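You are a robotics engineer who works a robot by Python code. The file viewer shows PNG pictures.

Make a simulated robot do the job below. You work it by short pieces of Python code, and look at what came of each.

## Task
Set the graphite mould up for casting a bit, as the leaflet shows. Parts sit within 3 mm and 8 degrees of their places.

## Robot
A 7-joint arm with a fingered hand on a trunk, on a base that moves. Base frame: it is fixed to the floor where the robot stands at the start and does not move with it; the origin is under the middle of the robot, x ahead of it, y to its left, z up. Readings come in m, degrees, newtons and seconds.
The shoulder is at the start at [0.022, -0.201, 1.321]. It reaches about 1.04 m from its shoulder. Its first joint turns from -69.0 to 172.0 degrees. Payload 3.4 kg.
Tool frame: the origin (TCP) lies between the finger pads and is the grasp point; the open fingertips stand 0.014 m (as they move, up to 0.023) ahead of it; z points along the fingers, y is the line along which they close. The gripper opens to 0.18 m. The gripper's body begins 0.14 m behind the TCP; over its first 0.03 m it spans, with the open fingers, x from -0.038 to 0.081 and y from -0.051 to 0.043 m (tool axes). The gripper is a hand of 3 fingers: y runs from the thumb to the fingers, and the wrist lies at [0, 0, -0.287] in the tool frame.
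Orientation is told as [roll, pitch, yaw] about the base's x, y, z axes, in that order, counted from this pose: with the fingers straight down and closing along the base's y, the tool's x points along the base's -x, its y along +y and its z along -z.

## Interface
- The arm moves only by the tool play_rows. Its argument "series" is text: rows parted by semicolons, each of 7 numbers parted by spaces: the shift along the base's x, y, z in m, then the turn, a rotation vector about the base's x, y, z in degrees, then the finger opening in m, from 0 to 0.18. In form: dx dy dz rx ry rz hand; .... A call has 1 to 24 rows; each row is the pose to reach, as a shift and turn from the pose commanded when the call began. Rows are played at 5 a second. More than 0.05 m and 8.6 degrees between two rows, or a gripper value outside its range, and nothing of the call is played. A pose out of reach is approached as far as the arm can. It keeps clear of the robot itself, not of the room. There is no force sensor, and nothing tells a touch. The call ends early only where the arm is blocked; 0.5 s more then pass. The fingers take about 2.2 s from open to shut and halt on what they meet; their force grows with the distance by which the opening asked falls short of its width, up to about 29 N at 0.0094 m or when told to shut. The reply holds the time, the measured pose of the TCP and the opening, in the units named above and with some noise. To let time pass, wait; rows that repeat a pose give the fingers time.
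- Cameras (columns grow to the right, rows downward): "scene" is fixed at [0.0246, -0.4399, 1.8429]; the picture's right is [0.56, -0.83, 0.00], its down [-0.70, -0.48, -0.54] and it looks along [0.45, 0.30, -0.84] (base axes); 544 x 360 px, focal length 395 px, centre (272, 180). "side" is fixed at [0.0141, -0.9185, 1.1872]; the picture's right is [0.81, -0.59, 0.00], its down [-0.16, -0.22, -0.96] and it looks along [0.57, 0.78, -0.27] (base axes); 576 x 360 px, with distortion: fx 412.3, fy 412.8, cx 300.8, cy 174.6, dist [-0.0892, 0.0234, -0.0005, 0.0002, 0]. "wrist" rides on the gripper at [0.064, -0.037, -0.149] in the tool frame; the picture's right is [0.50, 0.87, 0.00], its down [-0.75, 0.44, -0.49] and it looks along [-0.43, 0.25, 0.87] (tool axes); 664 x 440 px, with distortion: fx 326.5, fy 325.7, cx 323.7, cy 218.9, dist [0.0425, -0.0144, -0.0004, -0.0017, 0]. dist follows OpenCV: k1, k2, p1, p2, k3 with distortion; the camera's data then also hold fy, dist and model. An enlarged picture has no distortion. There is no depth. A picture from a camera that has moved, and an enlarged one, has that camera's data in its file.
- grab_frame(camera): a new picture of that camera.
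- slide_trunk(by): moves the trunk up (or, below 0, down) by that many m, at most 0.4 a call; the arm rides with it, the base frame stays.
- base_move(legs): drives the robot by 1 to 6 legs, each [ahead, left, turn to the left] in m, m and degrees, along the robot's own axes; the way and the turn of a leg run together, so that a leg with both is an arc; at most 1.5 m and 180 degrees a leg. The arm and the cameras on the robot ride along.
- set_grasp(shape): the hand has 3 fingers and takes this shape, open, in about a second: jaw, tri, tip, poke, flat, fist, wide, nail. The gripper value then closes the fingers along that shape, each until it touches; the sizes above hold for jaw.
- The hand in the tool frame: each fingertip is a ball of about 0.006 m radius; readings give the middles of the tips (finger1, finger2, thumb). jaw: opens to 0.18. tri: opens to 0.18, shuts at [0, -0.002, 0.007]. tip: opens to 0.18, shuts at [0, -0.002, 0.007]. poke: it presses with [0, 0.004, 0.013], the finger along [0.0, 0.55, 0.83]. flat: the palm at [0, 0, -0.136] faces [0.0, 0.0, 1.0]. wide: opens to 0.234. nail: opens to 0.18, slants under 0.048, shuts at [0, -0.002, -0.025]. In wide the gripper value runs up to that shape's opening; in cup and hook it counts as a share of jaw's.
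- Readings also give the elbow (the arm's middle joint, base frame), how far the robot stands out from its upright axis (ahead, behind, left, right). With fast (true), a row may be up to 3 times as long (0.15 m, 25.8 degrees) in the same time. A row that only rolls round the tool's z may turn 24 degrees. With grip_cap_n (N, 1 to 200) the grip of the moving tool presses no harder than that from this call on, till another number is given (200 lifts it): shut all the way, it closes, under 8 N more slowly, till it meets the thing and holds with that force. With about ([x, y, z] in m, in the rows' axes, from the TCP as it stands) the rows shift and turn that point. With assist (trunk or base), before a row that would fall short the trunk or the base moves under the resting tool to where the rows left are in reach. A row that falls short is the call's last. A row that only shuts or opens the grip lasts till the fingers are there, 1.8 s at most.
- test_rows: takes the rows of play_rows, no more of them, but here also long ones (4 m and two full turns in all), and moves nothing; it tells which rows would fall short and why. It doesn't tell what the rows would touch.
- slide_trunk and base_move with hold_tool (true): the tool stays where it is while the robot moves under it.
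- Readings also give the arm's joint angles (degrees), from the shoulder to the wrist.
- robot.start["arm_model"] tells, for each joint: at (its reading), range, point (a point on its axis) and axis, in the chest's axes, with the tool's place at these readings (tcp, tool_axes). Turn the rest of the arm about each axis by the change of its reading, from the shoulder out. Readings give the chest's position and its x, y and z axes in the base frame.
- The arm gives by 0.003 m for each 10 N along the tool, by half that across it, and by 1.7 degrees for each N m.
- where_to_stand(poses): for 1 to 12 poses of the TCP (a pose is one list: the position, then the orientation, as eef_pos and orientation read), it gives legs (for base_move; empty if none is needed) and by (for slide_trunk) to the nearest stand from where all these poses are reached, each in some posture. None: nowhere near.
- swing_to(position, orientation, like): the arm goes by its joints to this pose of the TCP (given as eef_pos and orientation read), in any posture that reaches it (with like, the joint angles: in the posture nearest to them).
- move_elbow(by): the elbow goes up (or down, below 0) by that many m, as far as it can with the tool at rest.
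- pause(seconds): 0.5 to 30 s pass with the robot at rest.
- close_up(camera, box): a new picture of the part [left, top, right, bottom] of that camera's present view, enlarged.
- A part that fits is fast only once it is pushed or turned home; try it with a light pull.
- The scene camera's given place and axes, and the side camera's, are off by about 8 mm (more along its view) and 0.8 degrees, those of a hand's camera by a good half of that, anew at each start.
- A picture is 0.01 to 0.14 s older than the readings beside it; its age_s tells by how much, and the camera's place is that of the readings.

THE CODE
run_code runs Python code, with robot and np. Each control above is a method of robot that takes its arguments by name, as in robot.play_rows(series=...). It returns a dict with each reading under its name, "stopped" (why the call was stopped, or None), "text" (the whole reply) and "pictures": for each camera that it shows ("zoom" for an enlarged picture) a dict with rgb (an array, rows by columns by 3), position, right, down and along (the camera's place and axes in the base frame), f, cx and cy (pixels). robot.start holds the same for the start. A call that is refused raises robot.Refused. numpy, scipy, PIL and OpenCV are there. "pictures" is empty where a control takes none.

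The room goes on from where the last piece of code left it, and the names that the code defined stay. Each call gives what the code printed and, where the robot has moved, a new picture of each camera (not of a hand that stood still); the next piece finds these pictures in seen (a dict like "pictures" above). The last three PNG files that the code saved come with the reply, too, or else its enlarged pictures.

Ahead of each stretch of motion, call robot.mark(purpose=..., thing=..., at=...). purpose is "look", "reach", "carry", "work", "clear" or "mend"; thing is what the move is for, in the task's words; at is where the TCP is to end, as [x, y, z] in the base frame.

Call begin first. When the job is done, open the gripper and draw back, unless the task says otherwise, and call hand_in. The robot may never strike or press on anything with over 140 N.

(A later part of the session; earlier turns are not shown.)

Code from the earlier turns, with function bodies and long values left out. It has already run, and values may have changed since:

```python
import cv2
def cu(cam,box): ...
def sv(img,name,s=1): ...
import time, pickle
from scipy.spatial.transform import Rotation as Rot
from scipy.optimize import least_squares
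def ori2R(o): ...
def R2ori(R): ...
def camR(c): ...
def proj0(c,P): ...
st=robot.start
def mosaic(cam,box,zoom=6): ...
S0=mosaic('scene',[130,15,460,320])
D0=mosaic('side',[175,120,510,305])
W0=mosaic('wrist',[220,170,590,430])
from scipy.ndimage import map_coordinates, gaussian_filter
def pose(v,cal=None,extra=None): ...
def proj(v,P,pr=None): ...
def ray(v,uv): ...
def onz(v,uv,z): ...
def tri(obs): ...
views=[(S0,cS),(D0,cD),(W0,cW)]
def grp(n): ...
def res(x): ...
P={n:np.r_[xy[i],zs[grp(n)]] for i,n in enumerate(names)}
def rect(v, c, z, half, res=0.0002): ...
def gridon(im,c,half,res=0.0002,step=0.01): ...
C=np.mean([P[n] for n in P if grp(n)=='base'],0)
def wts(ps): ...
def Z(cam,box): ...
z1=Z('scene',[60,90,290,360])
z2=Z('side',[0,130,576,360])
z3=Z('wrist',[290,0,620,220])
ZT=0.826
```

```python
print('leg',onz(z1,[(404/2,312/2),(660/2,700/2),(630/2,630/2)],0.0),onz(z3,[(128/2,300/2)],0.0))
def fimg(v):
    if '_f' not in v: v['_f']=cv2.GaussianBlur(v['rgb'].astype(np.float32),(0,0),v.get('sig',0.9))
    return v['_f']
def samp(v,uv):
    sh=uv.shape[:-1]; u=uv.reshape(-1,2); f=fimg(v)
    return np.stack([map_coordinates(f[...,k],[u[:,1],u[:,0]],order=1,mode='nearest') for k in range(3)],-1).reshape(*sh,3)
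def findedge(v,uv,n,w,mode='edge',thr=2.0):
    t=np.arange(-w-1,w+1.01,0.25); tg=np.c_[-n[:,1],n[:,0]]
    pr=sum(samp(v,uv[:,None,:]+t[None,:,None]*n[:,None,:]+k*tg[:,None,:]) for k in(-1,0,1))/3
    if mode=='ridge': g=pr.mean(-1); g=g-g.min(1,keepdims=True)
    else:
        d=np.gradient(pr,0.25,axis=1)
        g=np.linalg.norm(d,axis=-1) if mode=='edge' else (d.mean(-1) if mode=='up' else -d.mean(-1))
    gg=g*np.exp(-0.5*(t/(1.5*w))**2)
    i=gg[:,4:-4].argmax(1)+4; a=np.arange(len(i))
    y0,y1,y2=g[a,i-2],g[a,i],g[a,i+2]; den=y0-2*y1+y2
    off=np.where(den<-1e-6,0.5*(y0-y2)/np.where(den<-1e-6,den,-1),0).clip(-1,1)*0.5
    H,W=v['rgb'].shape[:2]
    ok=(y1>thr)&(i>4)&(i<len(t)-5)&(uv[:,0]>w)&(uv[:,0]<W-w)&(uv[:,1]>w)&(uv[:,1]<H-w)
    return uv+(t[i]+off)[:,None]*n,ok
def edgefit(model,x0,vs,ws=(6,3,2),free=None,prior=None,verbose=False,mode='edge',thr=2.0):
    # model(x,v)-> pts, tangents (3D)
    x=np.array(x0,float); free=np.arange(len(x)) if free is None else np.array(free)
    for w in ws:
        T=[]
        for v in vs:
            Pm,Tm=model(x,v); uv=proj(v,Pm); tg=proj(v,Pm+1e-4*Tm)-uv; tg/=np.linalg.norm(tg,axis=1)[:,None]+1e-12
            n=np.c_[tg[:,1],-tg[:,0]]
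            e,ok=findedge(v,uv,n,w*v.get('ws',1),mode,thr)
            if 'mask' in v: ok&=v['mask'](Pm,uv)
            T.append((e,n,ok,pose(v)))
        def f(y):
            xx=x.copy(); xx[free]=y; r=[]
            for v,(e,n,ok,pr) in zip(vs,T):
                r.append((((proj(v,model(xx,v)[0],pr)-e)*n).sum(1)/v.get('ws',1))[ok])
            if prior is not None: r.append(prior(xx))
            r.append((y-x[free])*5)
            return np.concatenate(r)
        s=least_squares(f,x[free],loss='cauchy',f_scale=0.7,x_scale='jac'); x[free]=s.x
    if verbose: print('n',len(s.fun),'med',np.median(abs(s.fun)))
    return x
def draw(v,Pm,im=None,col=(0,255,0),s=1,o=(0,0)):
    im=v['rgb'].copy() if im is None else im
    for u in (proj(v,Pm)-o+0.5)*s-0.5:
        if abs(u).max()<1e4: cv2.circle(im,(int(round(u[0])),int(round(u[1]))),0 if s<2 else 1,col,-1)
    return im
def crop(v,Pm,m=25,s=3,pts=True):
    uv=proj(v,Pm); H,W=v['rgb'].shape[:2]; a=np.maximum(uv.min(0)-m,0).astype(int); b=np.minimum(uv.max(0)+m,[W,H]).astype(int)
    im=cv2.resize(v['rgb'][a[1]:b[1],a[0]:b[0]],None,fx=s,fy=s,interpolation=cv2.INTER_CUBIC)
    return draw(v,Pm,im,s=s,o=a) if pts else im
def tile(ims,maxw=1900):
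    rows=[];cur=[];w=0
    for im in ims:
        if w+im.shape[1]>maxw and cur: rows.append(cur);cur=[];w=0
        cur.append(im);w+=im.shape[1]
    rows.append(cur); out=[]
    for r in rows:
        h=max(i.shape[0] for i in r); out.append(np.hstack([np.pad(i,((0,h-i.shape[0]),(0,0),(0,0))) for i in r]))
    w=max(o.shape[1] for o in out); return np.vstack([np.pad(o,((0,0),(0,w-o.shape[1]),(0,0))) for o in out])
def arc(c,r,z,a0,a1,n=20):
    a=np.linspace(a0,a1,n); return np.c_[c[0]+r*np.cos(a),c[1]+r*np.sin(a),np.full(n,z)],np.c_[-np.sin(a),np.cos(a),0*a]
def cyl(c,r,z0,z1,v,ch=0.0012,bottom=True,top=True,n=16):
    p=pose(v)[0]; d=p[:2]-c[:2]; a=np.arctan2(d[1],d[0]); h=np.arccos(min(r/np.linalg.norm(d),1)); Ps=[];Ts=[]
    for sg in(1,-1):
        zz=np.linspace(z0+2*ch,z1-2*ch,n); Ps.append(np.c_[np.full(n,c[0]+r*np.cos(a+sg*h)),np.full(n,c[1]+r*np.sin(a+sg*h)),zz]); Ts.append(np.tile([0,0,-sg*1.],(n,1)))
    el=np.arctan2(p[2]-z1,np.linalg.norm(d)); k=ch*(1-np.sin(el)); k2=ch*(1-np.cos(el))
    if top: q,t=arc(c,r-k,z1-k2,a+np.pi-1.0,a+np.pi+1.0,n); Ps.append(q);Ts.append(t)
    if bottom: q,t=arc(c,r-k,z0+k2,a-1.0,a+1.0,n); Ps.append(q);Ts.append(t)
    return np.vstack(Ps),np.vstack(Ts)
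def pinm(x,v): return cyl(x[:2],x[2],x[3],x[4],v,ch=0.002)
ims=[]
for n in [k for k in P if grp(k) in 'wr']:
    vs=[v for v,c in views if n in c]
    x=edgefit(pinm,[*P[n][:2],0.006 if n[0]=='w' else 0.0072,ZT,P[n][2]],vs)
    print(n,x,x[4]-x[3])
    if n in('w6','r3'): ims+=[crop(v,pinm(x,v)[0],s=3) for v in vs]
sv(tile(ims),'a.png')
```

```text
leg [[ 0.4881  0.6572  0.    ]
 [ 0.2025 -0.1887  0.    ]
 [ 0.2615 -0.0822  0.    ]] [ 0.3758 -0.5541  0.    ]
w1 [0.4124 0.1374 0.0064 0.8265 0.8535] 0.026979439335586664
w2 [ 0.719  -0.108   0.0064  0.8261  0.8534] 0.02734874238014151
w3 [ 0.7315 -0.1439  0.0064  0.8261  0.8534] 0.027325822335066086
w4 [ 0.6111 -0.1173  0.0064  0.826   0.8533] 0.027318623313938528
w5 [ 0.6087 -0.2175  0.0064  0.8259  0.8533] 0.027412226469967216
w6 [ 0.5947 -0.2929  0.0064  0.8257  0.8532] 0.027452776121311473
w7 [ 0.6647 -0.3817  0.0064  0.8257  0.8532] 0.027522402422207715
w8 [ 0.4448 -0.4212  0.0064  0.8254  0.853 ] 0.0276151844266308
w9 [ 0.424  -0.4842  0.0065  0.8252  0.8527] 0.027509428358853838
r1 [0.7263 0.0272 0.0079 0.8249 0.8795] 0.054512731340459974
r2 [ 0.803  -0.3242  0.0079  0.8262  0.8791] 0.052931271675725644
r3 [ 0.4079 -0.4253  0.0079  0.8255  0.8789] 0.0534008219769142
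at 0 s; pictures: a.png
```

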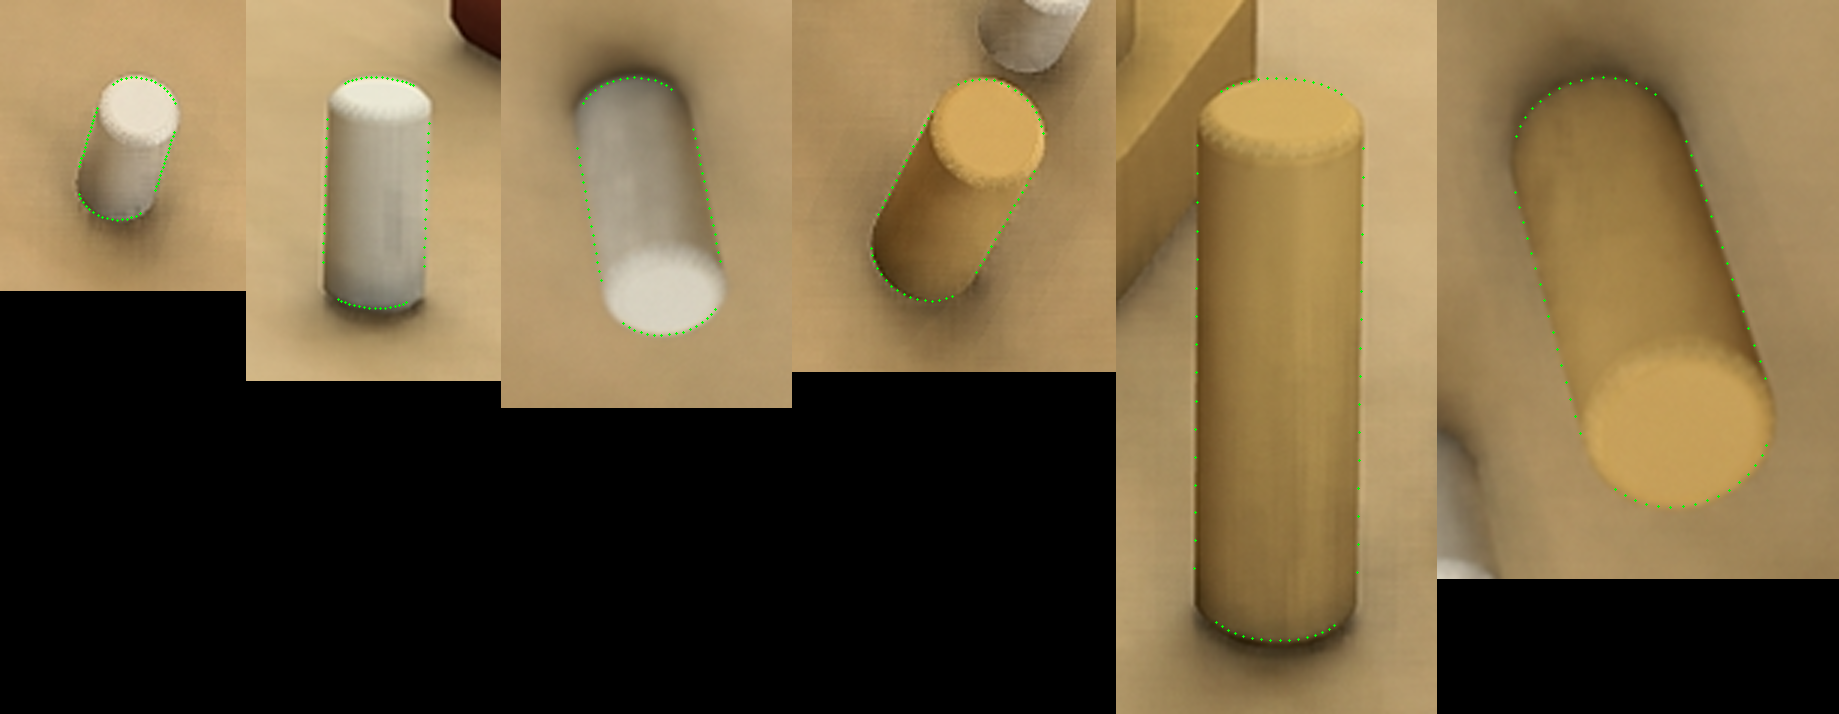

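```python
def cr(v,box,s=4,grid=10):
    l,t,r,b=map(int,box); im=cv2.resize(v['rgb'][t:b,l:r],None,fx=s,fy=s,interpolation=cv2.INTER_CUBIC)
    im=(255*(im/255.)**v.get('gam',0.75)).astype(np.uint8)
    if grid:
        for x in range((l//grid+1)*grid,r,grid):
            X=int((x-l+.5)*s); cv2.line(im,(X,0),(X,8),(0,255,0),1)
            if x%(grid*2)==0: cv2.putText(im,str(x),(X-16,22),0,0.4,(0,80,0),1)
        for y in range((t//grid+1)*grid,b,grid):
            Y=int((y-t+.5)*s); cv2.line(im,(0,Y),(8,Y),(0,255,0),1)
            if y%(grid*2)==0: cv2.putText(im,str(y),(10,Y+4),0,0.4,(0,80,0),1)
    return im
sv(tile([cr(S0,[1220,880,1340,1030]),cr(D0,[1020,370,1170,565]),cr(W0,[830,955,1000,1210])]),'a.png')
sv(tile([cr(S0,[1325,675,1445,820],5),cr(D0,[1235,305,1370,480],5)]),'b.png')
sv(tile([cr(S0,[1555,635,1670,780],5),cr(D0,[1530,310,1650,490],5),cr(W0,[360,1265,480,1505],4)]),'c.png')
```

```text
at 0 s; pictures: a.png, b.png, c.png
```

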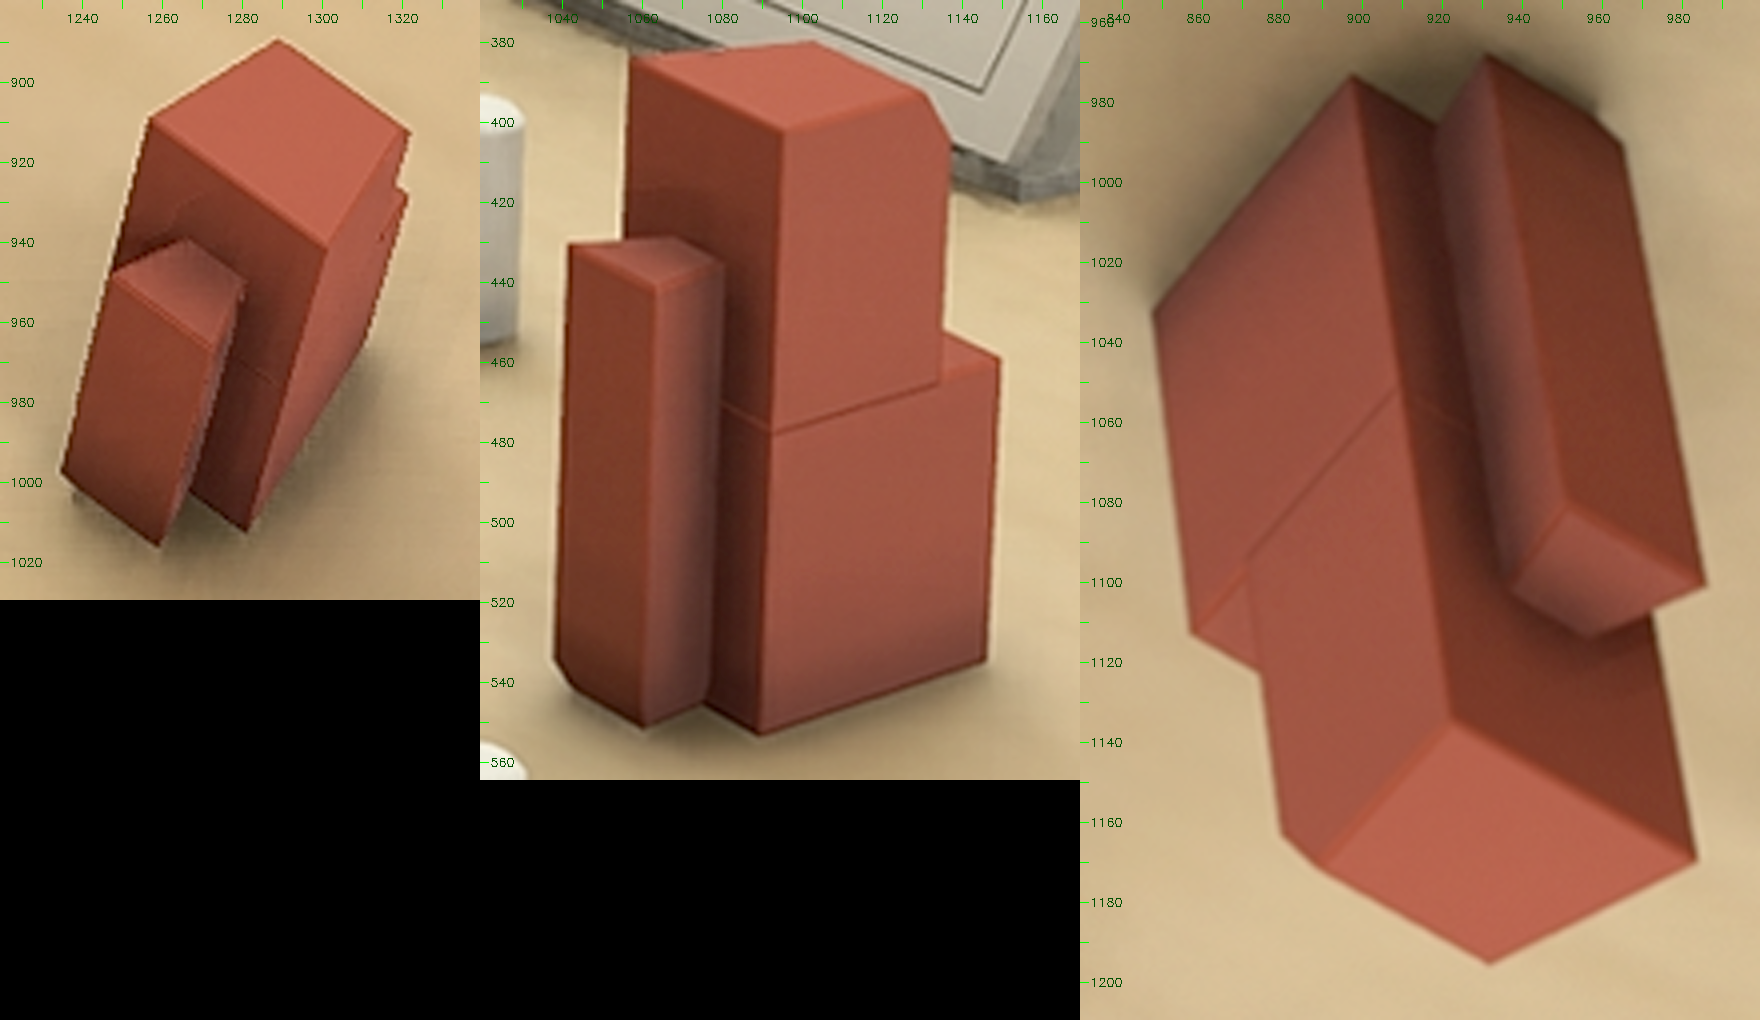

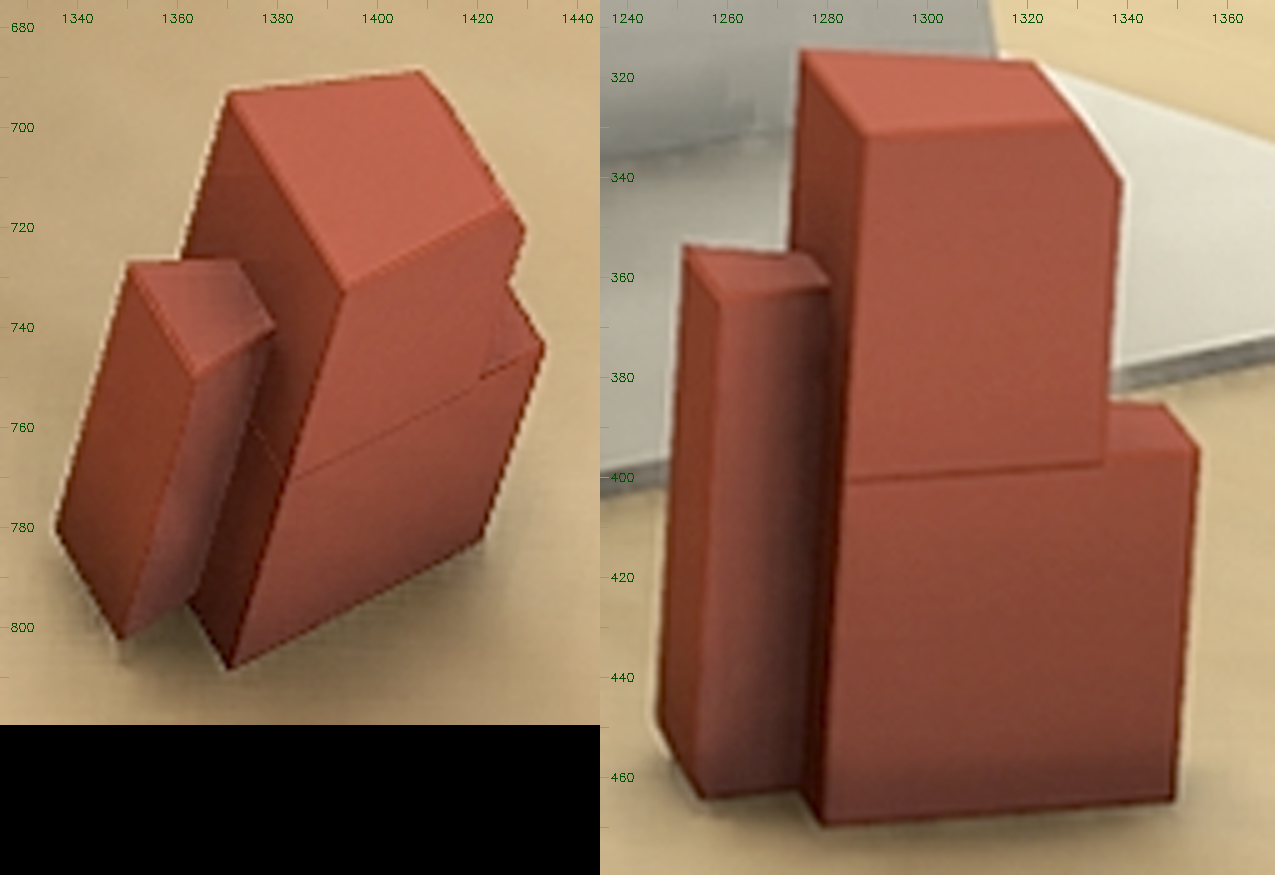

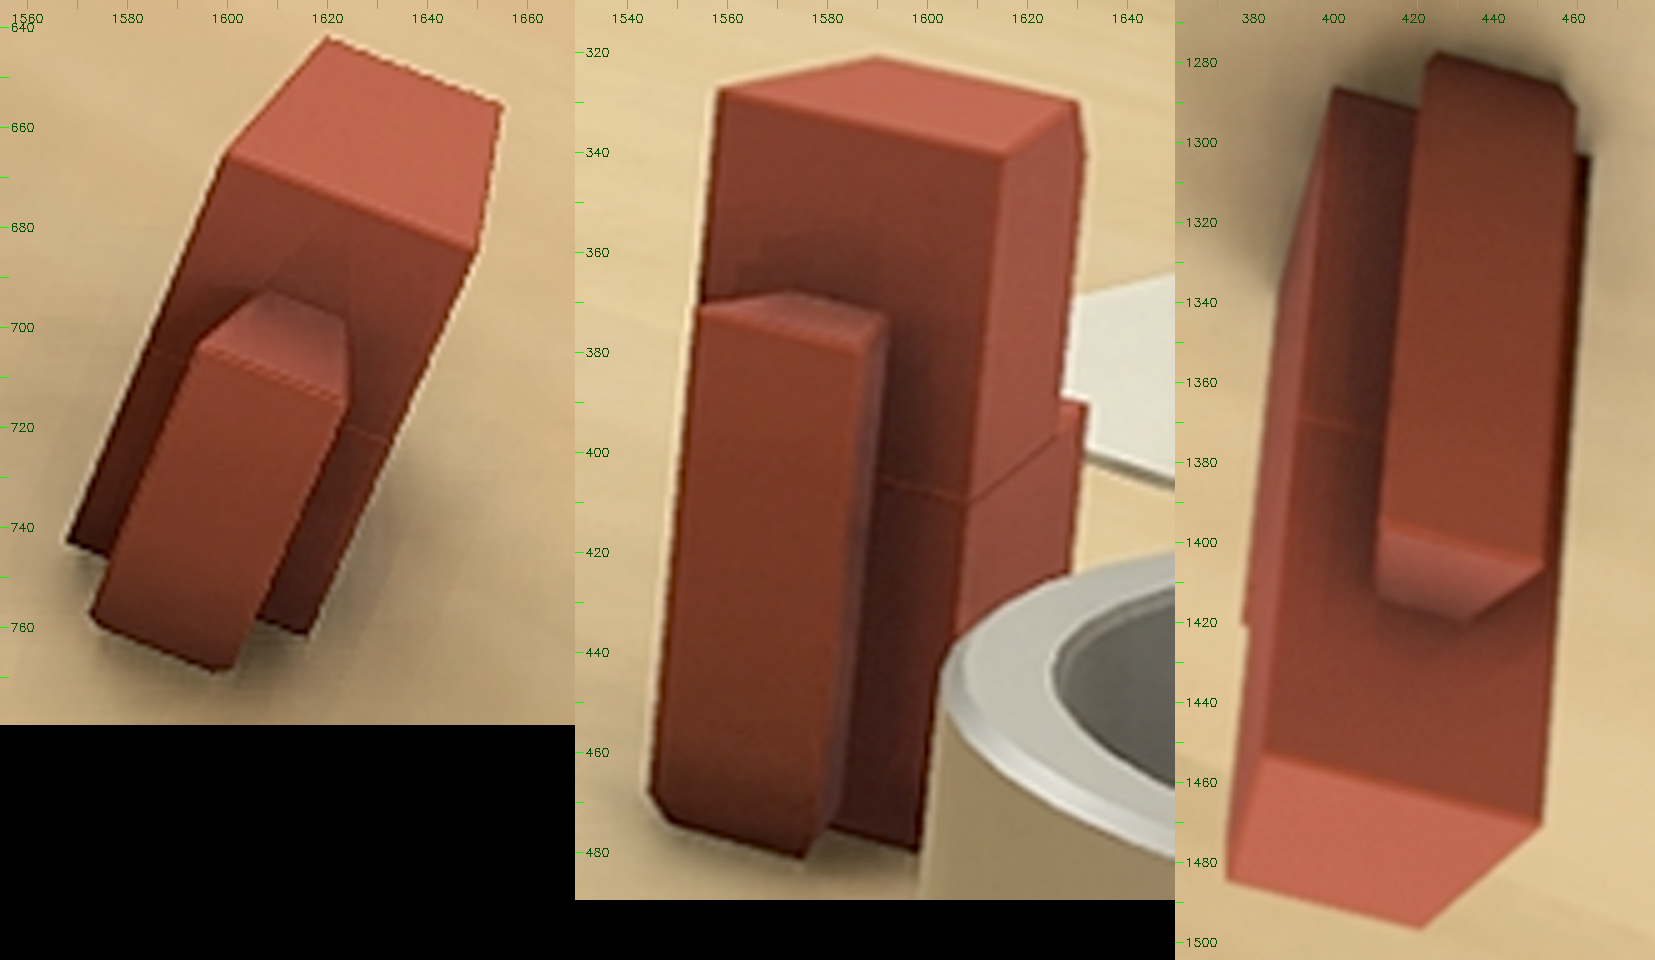

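```python
def T3(s=None,d=None,w=None):
    o=[]
    if s: o.append((S0,(s[0]/4+1219.5,s[1]/4+879.5)))
    if d: o.append((D0,((d[0]-480)/4+1019.5,d[1]/4+369.5)))
    if w: o.append((W0,((w[0]-1080)/4+829.5,w[1]/4+954.5)))
    return tri(o)
B={'ToL':T3((149,118),(628,57),(1697,859)),'ToR':T3((326,250),(783,132),(1450,718)),'TiR':T3((410,131),(922,90),(1322,868)),'TiL':T3((278,38),(813,41),(1490,965)),
'chR':T3(None,(951,140),(1282,834)),'stR':T3(None,(939,383),(1245,565)),'stiR':T3((408,193),(1001,358),(1191,633)),'BoR':T3((247,533),(760,737),(1353,73)),'BiR':T3(None,(987,660),(1152,312)),
'toL':T3((112,272),(568,243),(1706,585)),'toR':T3((211,348),(657,291),(1568,505)),'trR':T3((245,279),(724,262),(1510,587)),'trL':T3((188,238),(676,236),(1588,637)),'tbR':T3((159,547),(644,729),(1486,52))}
o=(B['ToL']+B['ToR'])/2; e=B['ToL']-B['ToR']; e[2]=0; e/=np.linalg.norm(e); u=np.array([-e[1],e[0],0]); print(o,np.degrees(np.arctan2(u[1],u[0])))
for k,p in B.items(): print(k,np.array([(p-o)@u,(p-o)@e,p[2]-ZT])*1000)
for q in [(1370.5,692.5,1274.5,314),(1393.5,732.5,1287,331.5)]: print(tri([(S0,q[:2]),(D0,q[2:])]))
for q in [(1599.5,665,1557.5,327.5),(1649.5,684.5,1615,340.5)]: print(tri([(S0,q[:2]),(D0,q[2:])]))
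```

```text
[ 0.6736 -0.2415  0.8907] 170.83470831297555
ToL [-0.     13.7654 64.8149]
ToR [ -0.     -13.7654  64.6363]
TiR [-19.6713 -10.3085  65.5093]
TiL [-20.3719   9.8786  64.7859]
chR [-24.6512  -8.5048  58.6201]
stR [-25.0409  -8.1387  32.0466]
stiR [-34.118   -6.3622  32.7442]
BoR [ -0.2928 -13.7471  -0.6676]
BiR [-33.8912  -6.5833  -0.703 ]
toL [10.4558  8.2033 47.8246]
toR [10.2476 -7.3543 47.4035]
trR [-0.0691 -4.2448 47.8688]
trL [-0.0631  4.5708 48.1014]
tbR [ 9.3549 -7.0254 -0.3091]
[ 0.829  -0.2092  0.891 ]
[ 0.8124 -0.2314  0.8907]
[ 0.914  -0.2991  0.8909]
[ 0.917  -0.3262  0.8907]
at 0 s; pictures: none, as the robot has not moved
```

```python
def cylm(x,v): return cyl(x[:2],x[2],x[3],x[4],v,ch=0.0015,n=30)
ims=[]
xs=edgefit(cylm,[*P['slv'][:2],0.049,ZT,P['slv'][2]],[S0,D0,W0],ws=(10,5,3,2)); print('slv',xs,xs[4]-xs[3]); ims+=[crop(v,cylm(xs,v)[0],s=2) for v in (S0,D0,W0)]
xr=edgefit(cylm,[*P['ring'][:2],0.099,ZT,P['ring'][2]],[S0,D0],ws=(10,5,3,2)); print('ring',xr,xr[4]-xr[3]); ims+=[crop(v,cylm(xr,v)[0],s=2) for v in (S0,D0)]
sv(tile(ims),'a.png')
def cat(*a): return np.vstack([q[0] for q in a]),np.vstack([q[1] for q in a])
def funm(x,v): return cat(cyl(x[:2],x[2],x[5]+0.012,x[4],v,ch=0.001,n=30,bottom=False),cyl(x[:2],x[6],x[3],x[5],v,ch=0.001,n=30,top=False),arc(x[:2],x[6],x[5],-2.3,0,30),arc(x[:2],x[6],x[5],1.5,5,30),arc(x[:2],x[7],x[4],0,6.28,60))
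xf=edgefit(funm,[*P['fun'][:2],0.093,ZT,P['fun'][2],ZT+0.015,0.109,0.081],[S0,D0],ws=(10,5,3,2)); print('fun',xf,xf[4]-xf[3],xf[5]-xf[3]); ims=[crop(v,funm(xf,v)[0],s=2) for v in (S0,D0)]
def basem(x,v): return cat(cyl(x[:2],x[2],x[3],x[4],v,ch=0.001,n=30),arc(x[:2],x[5],x[6],0,6.28,60))
xb=edgefit(basem,[*C[:2],0.099,ZT+0.01,0.871,0.075,0.8773],[S0,D0,W0],ws=(10,5,3,2)); print('base',xb); ims+=[crop(v,basem(xb,v)[0],s=2) for v in (S0,D0)]
sv(tile(ims),'b.png')
def trim(c,R,r,ang,z,n=12):
    out=[]
    for k in range(3):
        a=ang+k*2*np.pi/3; cc=np.array(c[:2])+R*np.array([np.cos(a),np.sin(a)]); out.append(arc(cc,r,z,a-np.pi/3,a+np.pi/3,n))
        b=a+2*np.pi/3; c2=np.array(c[:2])+R*np.array([np.cos(b),np.sin(b)]); nn=np.array([np.cos(a+np.pi/3),np.sin(a+np.pi/3)])
        t=np.linspace(0.1,0.9,n)[:,None]; d=(c2-cc)/np.linalg.norm(c2-cc)
        out.append((np.c_[cc+r*nn+t*(c2-cc),np.full(n,z)],np.tile([d[0],d[1],0],(n,1))))
    return cat(*out)
sv(tile([gridon(rect(v,P['core'],ZT+0.018,0.05),C,0.05) for v in (S0,W0,D0)]),'c.png')
```

```text
slv [ 0.8361 -0.4373  0.0495  0.8262  0.8849] 0.05873300821077221
ring [0.5836 0.3283 0.0992 0.8257 0.8812] 0.055443541957499565
fun [0.901  0.4206 0.092  0.8254 0.8813 0.8408 0.1083 0.0814] 0.05585986667349152 0.015346985726304108
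base [0.5495 0.0523 0.0991 0.8373 0.8712 0.0748 0.8769]
at 0 s; pictures: a.png, b.png, c.png
```

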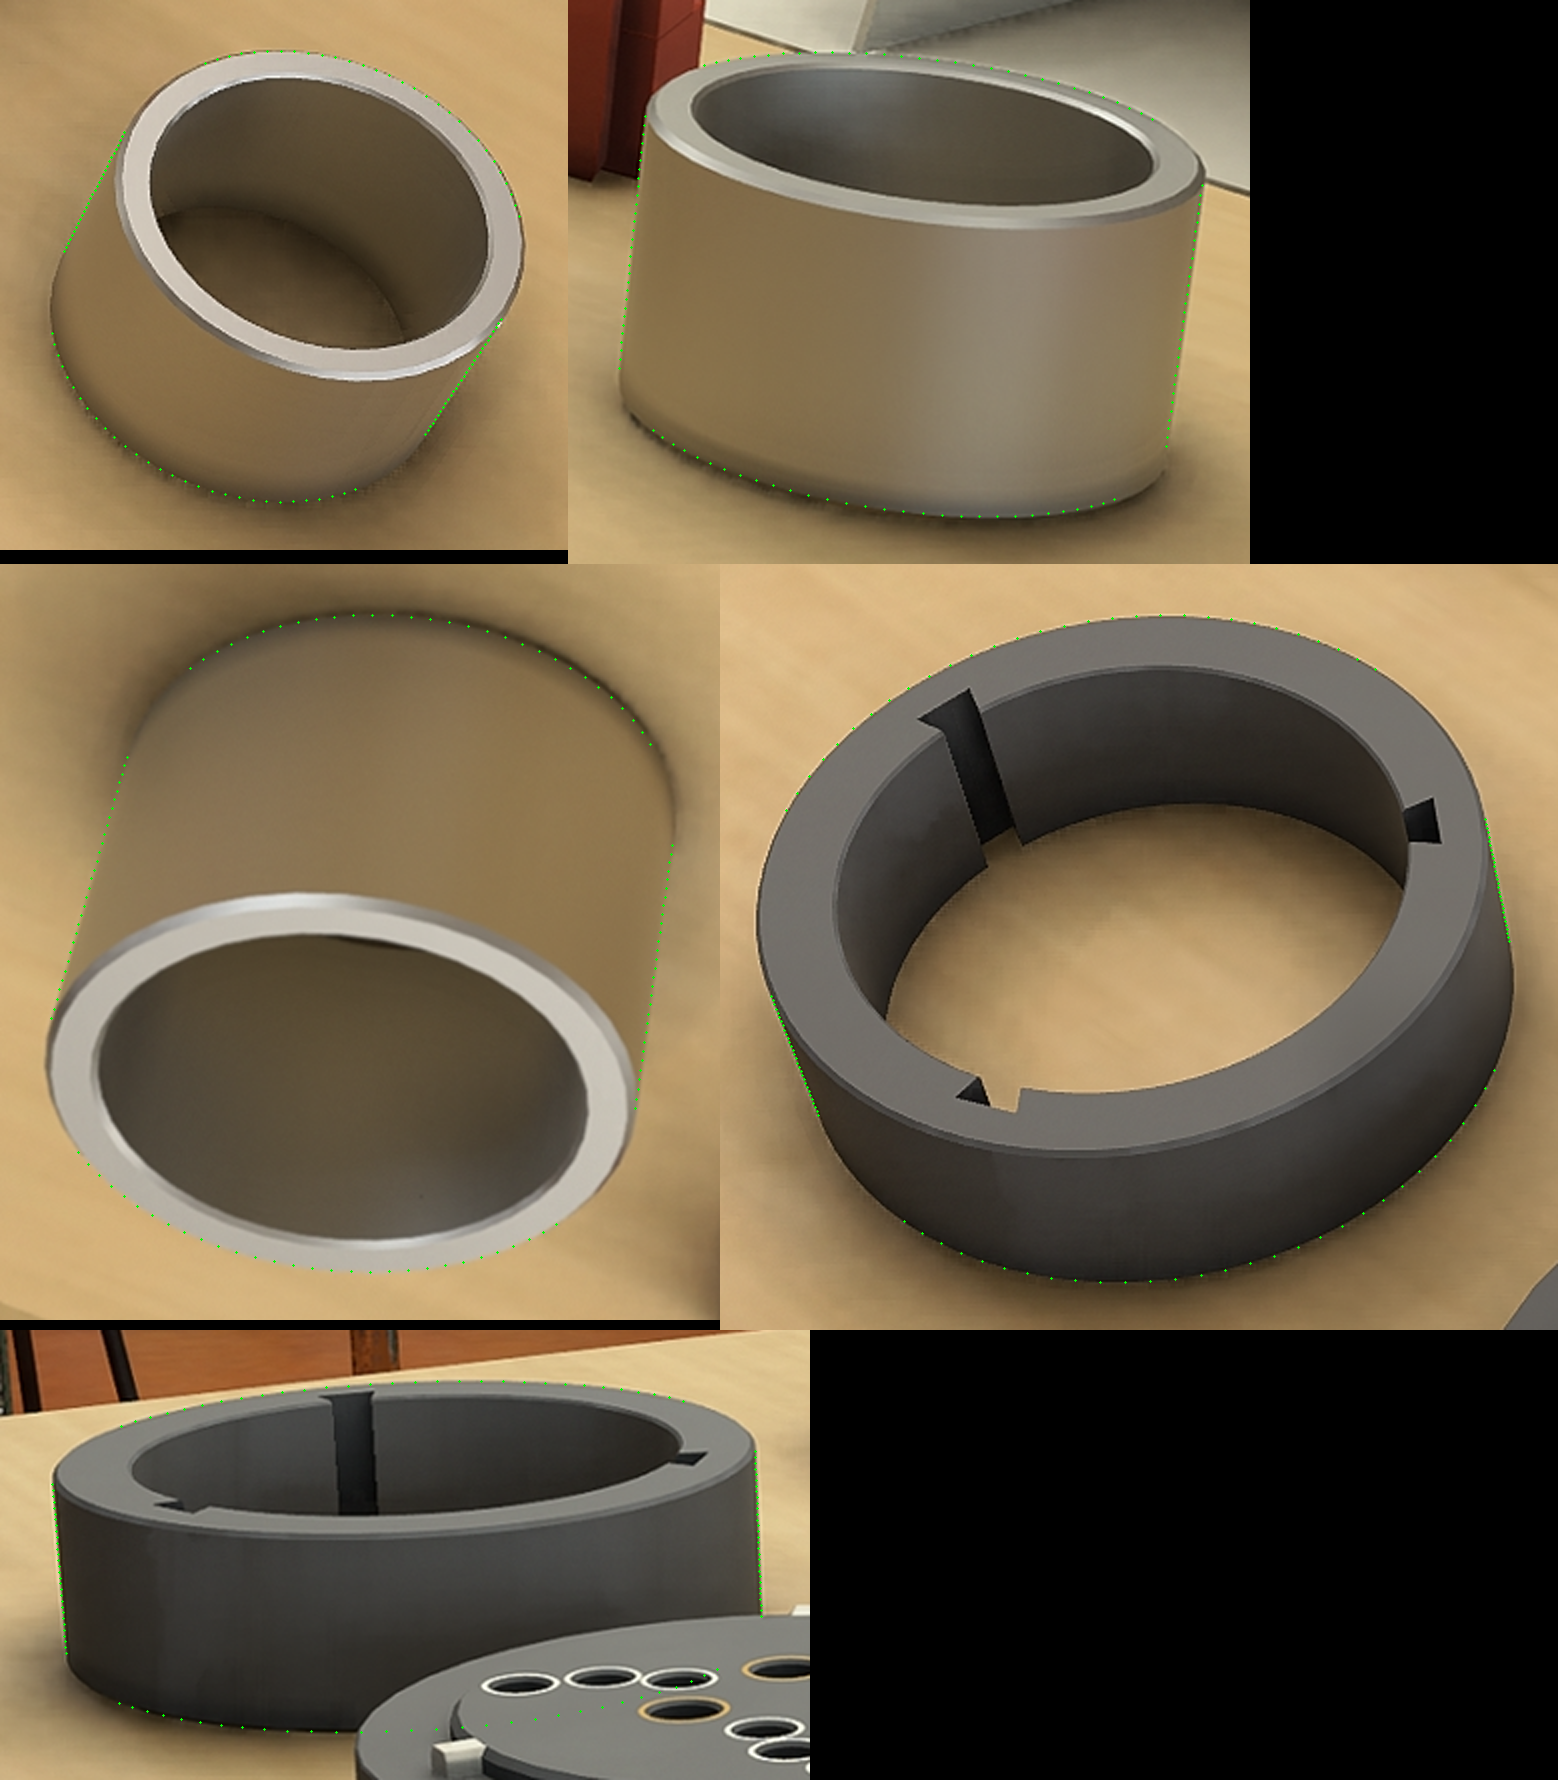

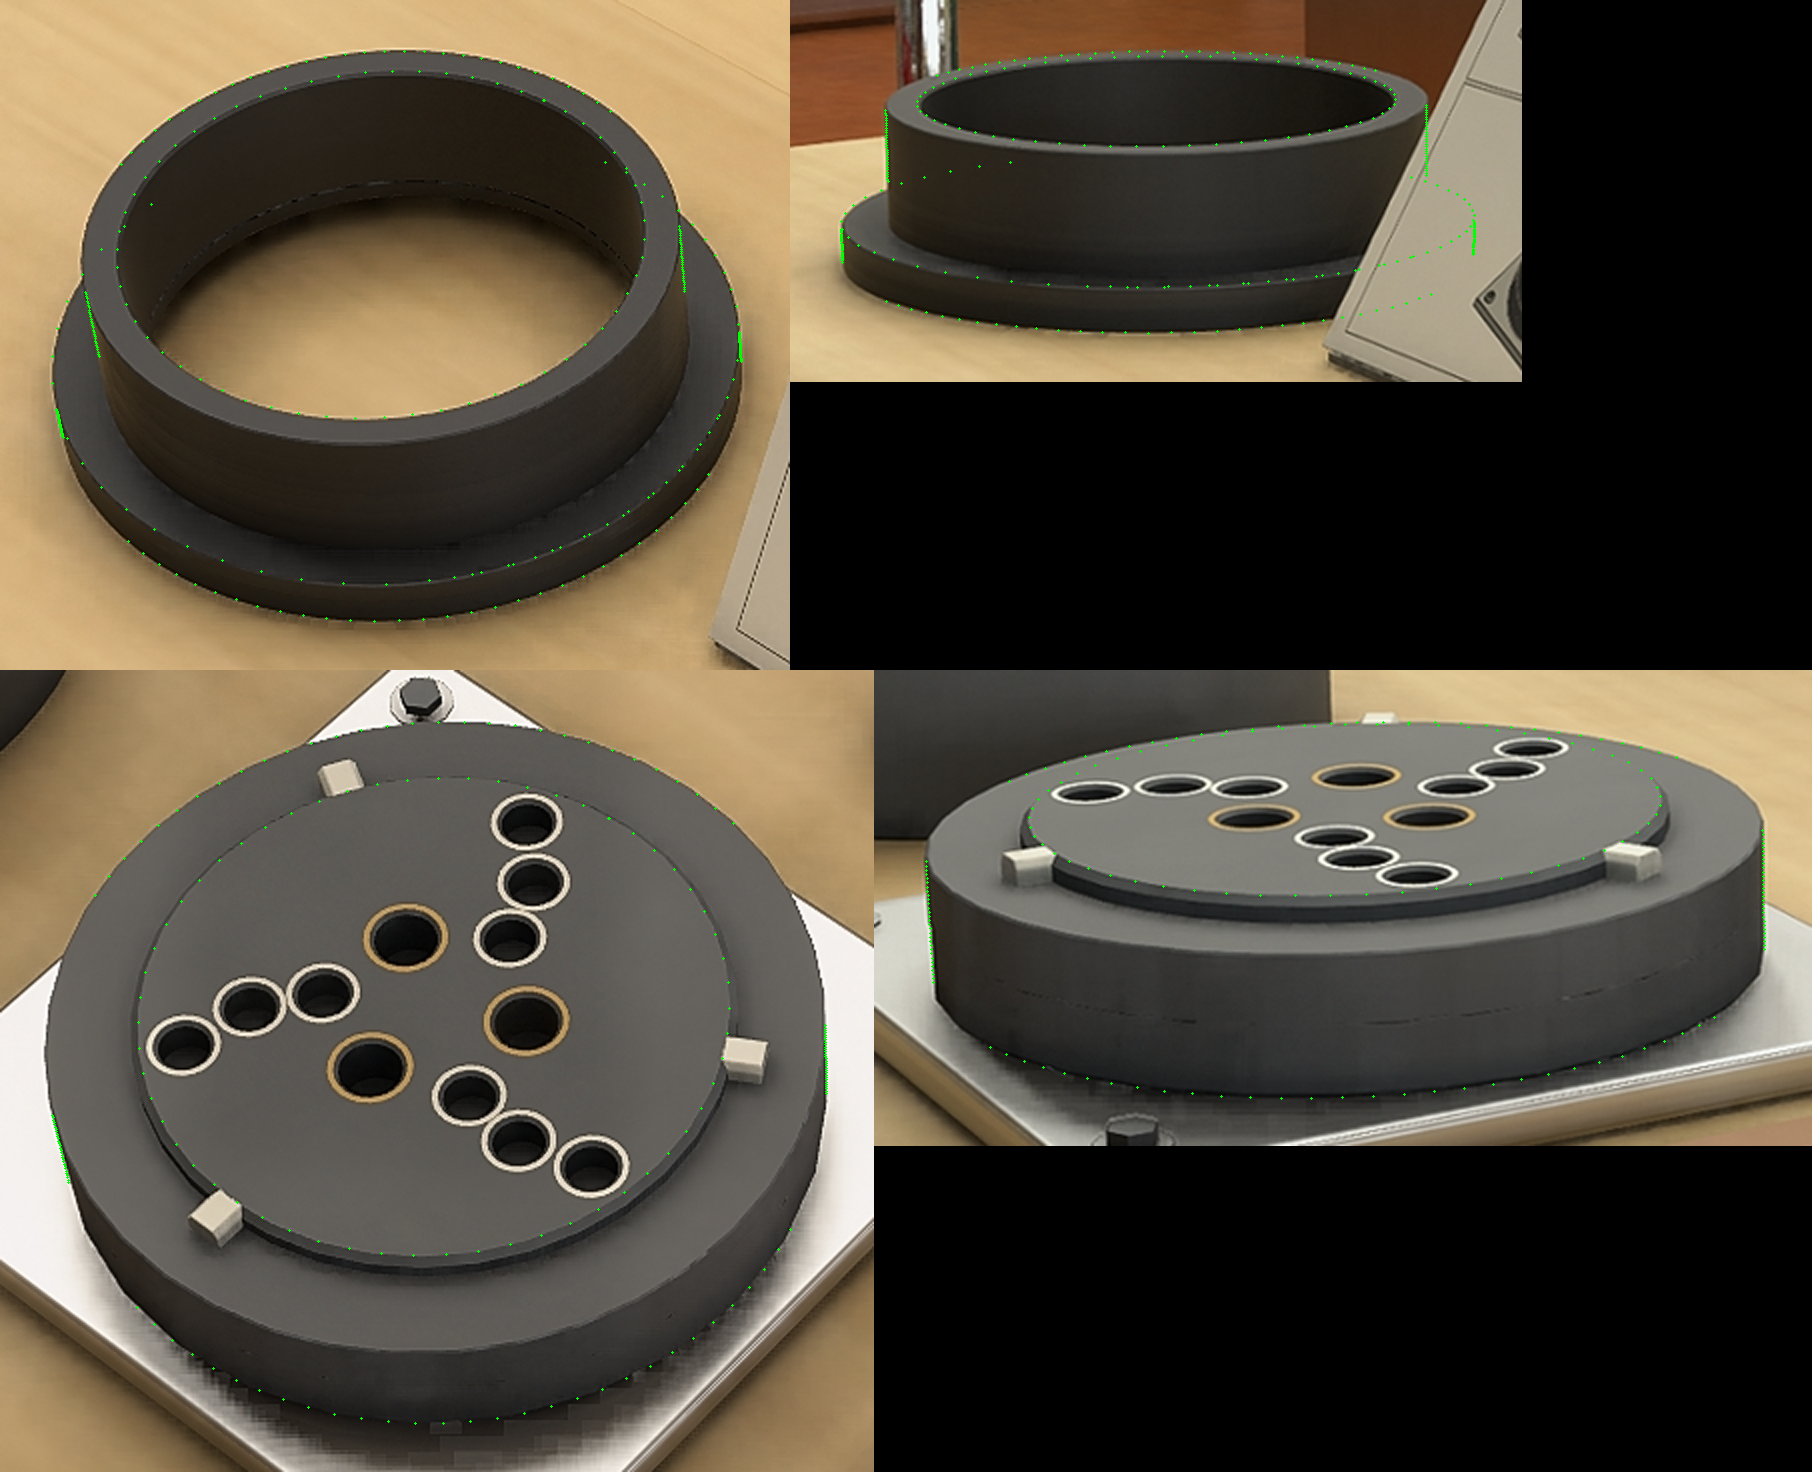

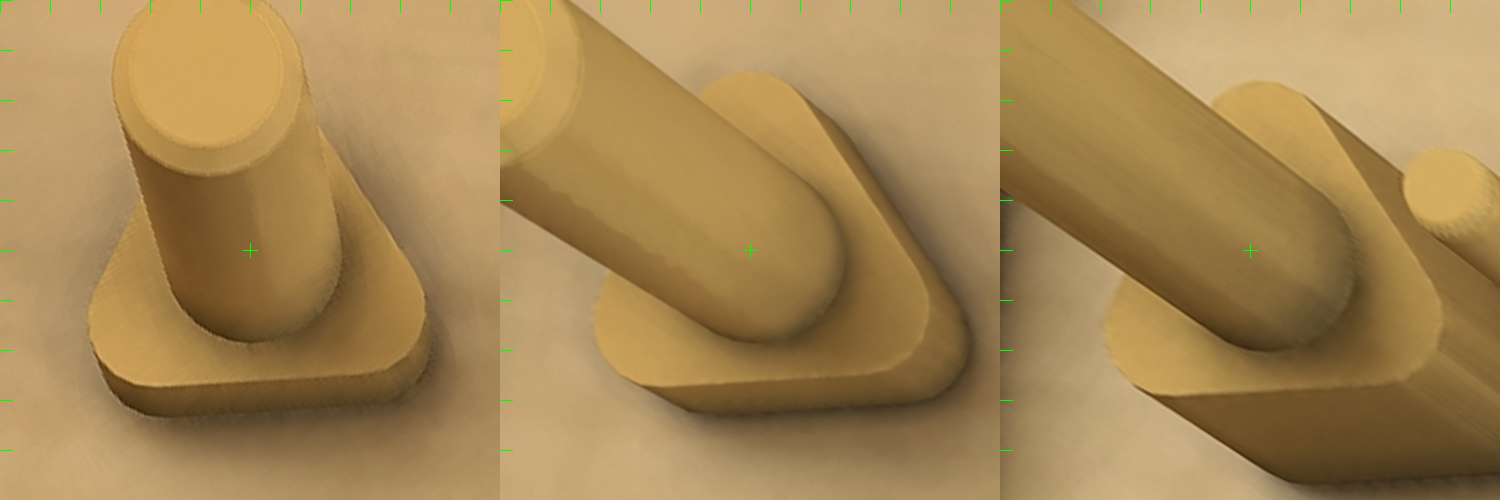

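```python
P['k1']=np.array([0.686,-0.2435,0.885]);P['k2']=np.array([0.83,-0.227,0.885]);P['k3']=np.array([0.927,-0.311,0.885])
def ok_from(b,dz,p,yaw):
    Rz=Rot.from_euler('z',b[2],degrees=True).as_matrix(); q=Rz.T@(np.array(p)-[b[0],b[1],dz])
    try: r=robot.where_to_stand(poses=[[*map(float,q),0,0,float(yaw-b[2])]])
    except Exception as e: return False
    return r.get('legs')==[] and r.get('by')==0
tests={'w1':P['w1'],'w1h':P['w1']+[0,0,.1],'w9':P['w9'],'w9h':P['w9']+[0,0,.1],'k3':P['k3'],'k3h':P['k3']+[0,0,.12],'slv':P['slv'],'ring':P['ring'],'ringh':P['ring']+[0,0,.2],'C':C,'Ch':C+[0,0,.22],'y3':C+[-.07,0,.05]}
t0=time.time()
for b,dz in [((0.2,0,0),0),((0.22,0,0),0),((0.22,0,0),-0.08),((0.2,0.05,0),-0.08),((0.22,0.05,10),-0.05)]:
    print(b,dz,[k for k,p in tests.items() if not ok_from(b,dz,p,20)],time.time()-t0)
```

```text
(0.2, 0, 0) 0 ['k3', 'k3h', 'slv', 'ring', 'ringh'] 1.7686407566070557
(0.22, 0, 0) 0 ['k3', 'k3h', 'slv', 'ring', 'ringh'] 3.675654411315918
(0.22, 0, 0) -0.08 ['k3', 'k3h', 'slv', 'ring', 'ringh'] 5.449082136154175
(0.2, 0.05, 0) -0.08 ['k3', 'k3h', 'slv', 'ringh'] 7.703607082366943
(0.22, 0.05, 10) -0.05 ['w1', 'k3', 'k3h', 'slv'] 9.39904522895813
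at 0 s; pictures: scene, wrist, side
```

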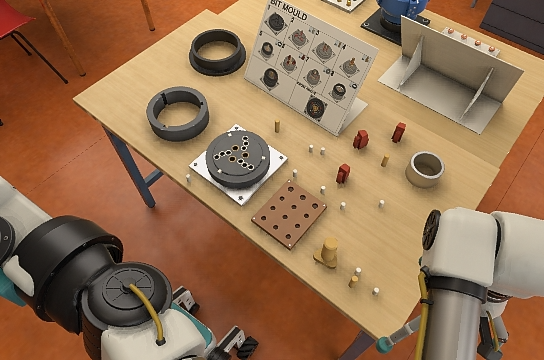

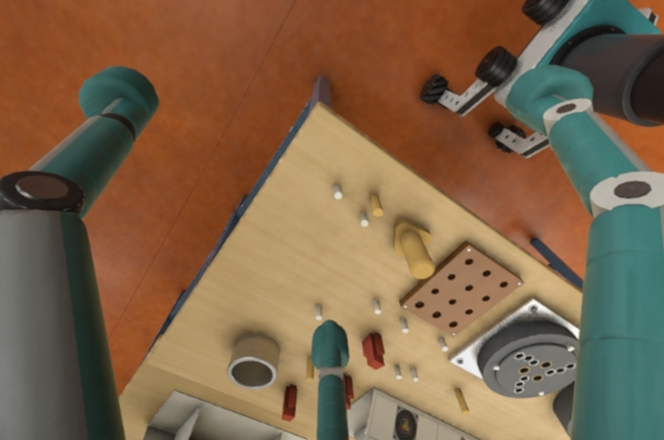

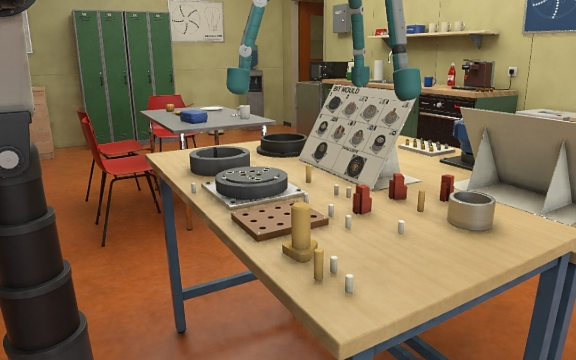

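```python
E0=np.array(st['eef_pos'])
def tr_from(b,dz,seq):
    Rz=Rot.from_euler('z',b[2],degrees=True).as_matrix(); rows=[]
    for p,yaw in seq:
        q=Rz.T@(np.array(p)-[b[0],b[1],dz])-E0; rows.append('%.4f %.4f %.4f 0 0 %.1f 0.05'%(*q,yaw-b[2]))
    r=robot.test_rows(series='; '.join(rows)); return r
r=tr_from((0.22,0,0),-0.08,[(P['w9'],20),(C,20),(P['w1'],20),(P['k3'],20),(P['slv'],20),(C+[0,0,.22],20),(P['ring']+[0,0,.2],20),(P['ring'],20)]); print(r)
AM=robot.start['arm_model']
def fk(q):
    T=np.eye(4); pts=[]
    for i in range(7):
        p=np.array(AM['point'][i]); a=np.array(AM['axis'][i]); a=a/np.linalg.norm(a)
        pts.append(T[:3,:3]@p+T[:3,3])
        Ri=Rot.from_rotvec(a*np.radians(q[i]-AM['at'][i])).as_matrix(); Ti=np.eye(4);Ti[:3,:3]=Ri;Ti[:3,3]=p-Ri@p; T=T@Ti
    return T[:3,:3]@np.array(AM['tcp'])+T[:3,3],T[:3,:3]@np.array(AM['tool_axes']).T,np.array(pts)
for q4 in (2,20,40,60,90,121,144):
    q=list(AM['at']); q[3]=q4; p,R,pts=fk(q); print(q4,np.linalg.norm(pts[5]-pts[1]),np.linalg.norm(p-R[:,2]*0.287-pts[1]))
```

```text
{'stopped': None, 'text': 'would fall short: row 2, 3, 4, 5, 6, 7, 8 (row 2: joint 2, 4 at its end (1 is at the shoulder); short by 0.446 m and 0.0 degrees; another posture of the arm reaches the last pose; with assist the robot looks for a place from which the rows are in reach)\nfingertips at the last pose, as now bent (base frame): [[0.267, 0.345, 0.957], [0.423, 0.401, 0.957], [0.394, 0.238, 0.957]]', 'would fall short': 'row 2, 3, 4, 5, 6, 7, 8 (row 2: joint 2, 4 at its end (1 is at the shoulder); short by 0.446 m and 0.0 degrees; another posture of the arm reaches the last pose; with assist the robot looks for a place from which the rows are in reach)', 'fingertips at the last pose, as now bent (base frame)': [[0.267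, 0.345, 0.957], [0.423, 0.401, 0.957], [0.394, 0.238, 0.957]], 'pictures': {}}
2 0.745105504246491 0.7449791090214164
20 0.7543336372724055 0.7541998919087655
40 0.7428311500711833 0.7426935550045584
60 0.7087835037847402 0.7086467368127554
90 0.6178925569611022 0.6177659006076215
121 0.4799429800683835 0.47983797793099314
144 0.354517432163553 0.3544364190993367
at 0 s; pictures: scene, wrist, side
```

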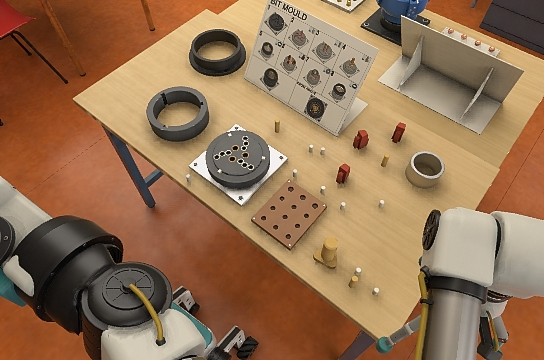

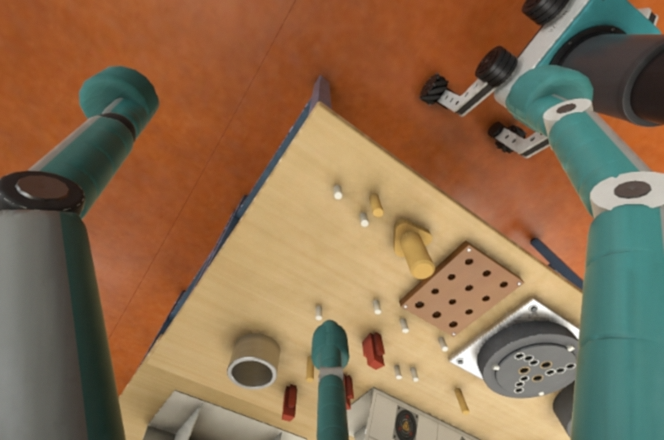

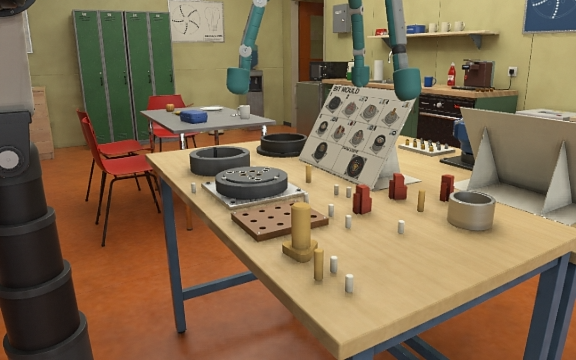

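```python
def tf(b,dz,seq):
    r=tr_from(b,dz,seq); return r['text'].split('\n')[0]
H=np.array([0,0,.09]); via=np.array([0.58,-0.2,0.96])
for b in [(0.13,0,0),(0.15,0,0),(0.17,0,0)]:
    print(b)
    print(tf(b,0,[(P['w9'],0),(P['w9']+H,0),(via,0),(C+H,0),(C,0),(P['w1']+H,0),(P['w1'],0),(C+H,0),(P['r2'],0),(P['r2']+H,0),(C+H,0)]))
    print(tf(b,0,[(via,0),(C+H,0),(P['ring']+H,20),(P['ring']-[0,0,.02],20),(P['ring']+[0,0,.2],20),(C+[0,0,.2],0),(C,0)]))
    print(tf(b,0,[(via,0),(P['k2'],0),(P['k2']+H,0),(P['slv']+H,0),(P['slv']-[0,0,.01],0),(P['k3']+H,0)]))
```

```text
(0.13, 0, 0)
every row is in reach
every row is in reach
would fall short: row 6 (row 6: the arm is stretched; short by 0.093 m and 0.0 degrees; the last pose is in reach with the trunk moved by -0.2 m; with assist the robot looks for a place from which the rows are in reach)
(0.15, 0, 0)
every row is in reach
every row is in reach
would fall short: row 6 (row 6: the arm is stretched; short by 0.022 m and 0.0 degrees; the last pose is in reach with the trunk moved by -0.1 m; with assist the robot looks for a place from which the rows are in reach)
(0.17, 0, 0)
would fall short: row 3 (row 3: joint 4 at its end (1 is at the shoulder); short by 0.243 m and 0.0 degrees; another posture of the arm reaches the last pose; with assist the robot looks for a place from which the rows are in reach)
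every row is in reach
every row is in reach
at 0 s; pictures: scene, wrist, side
```

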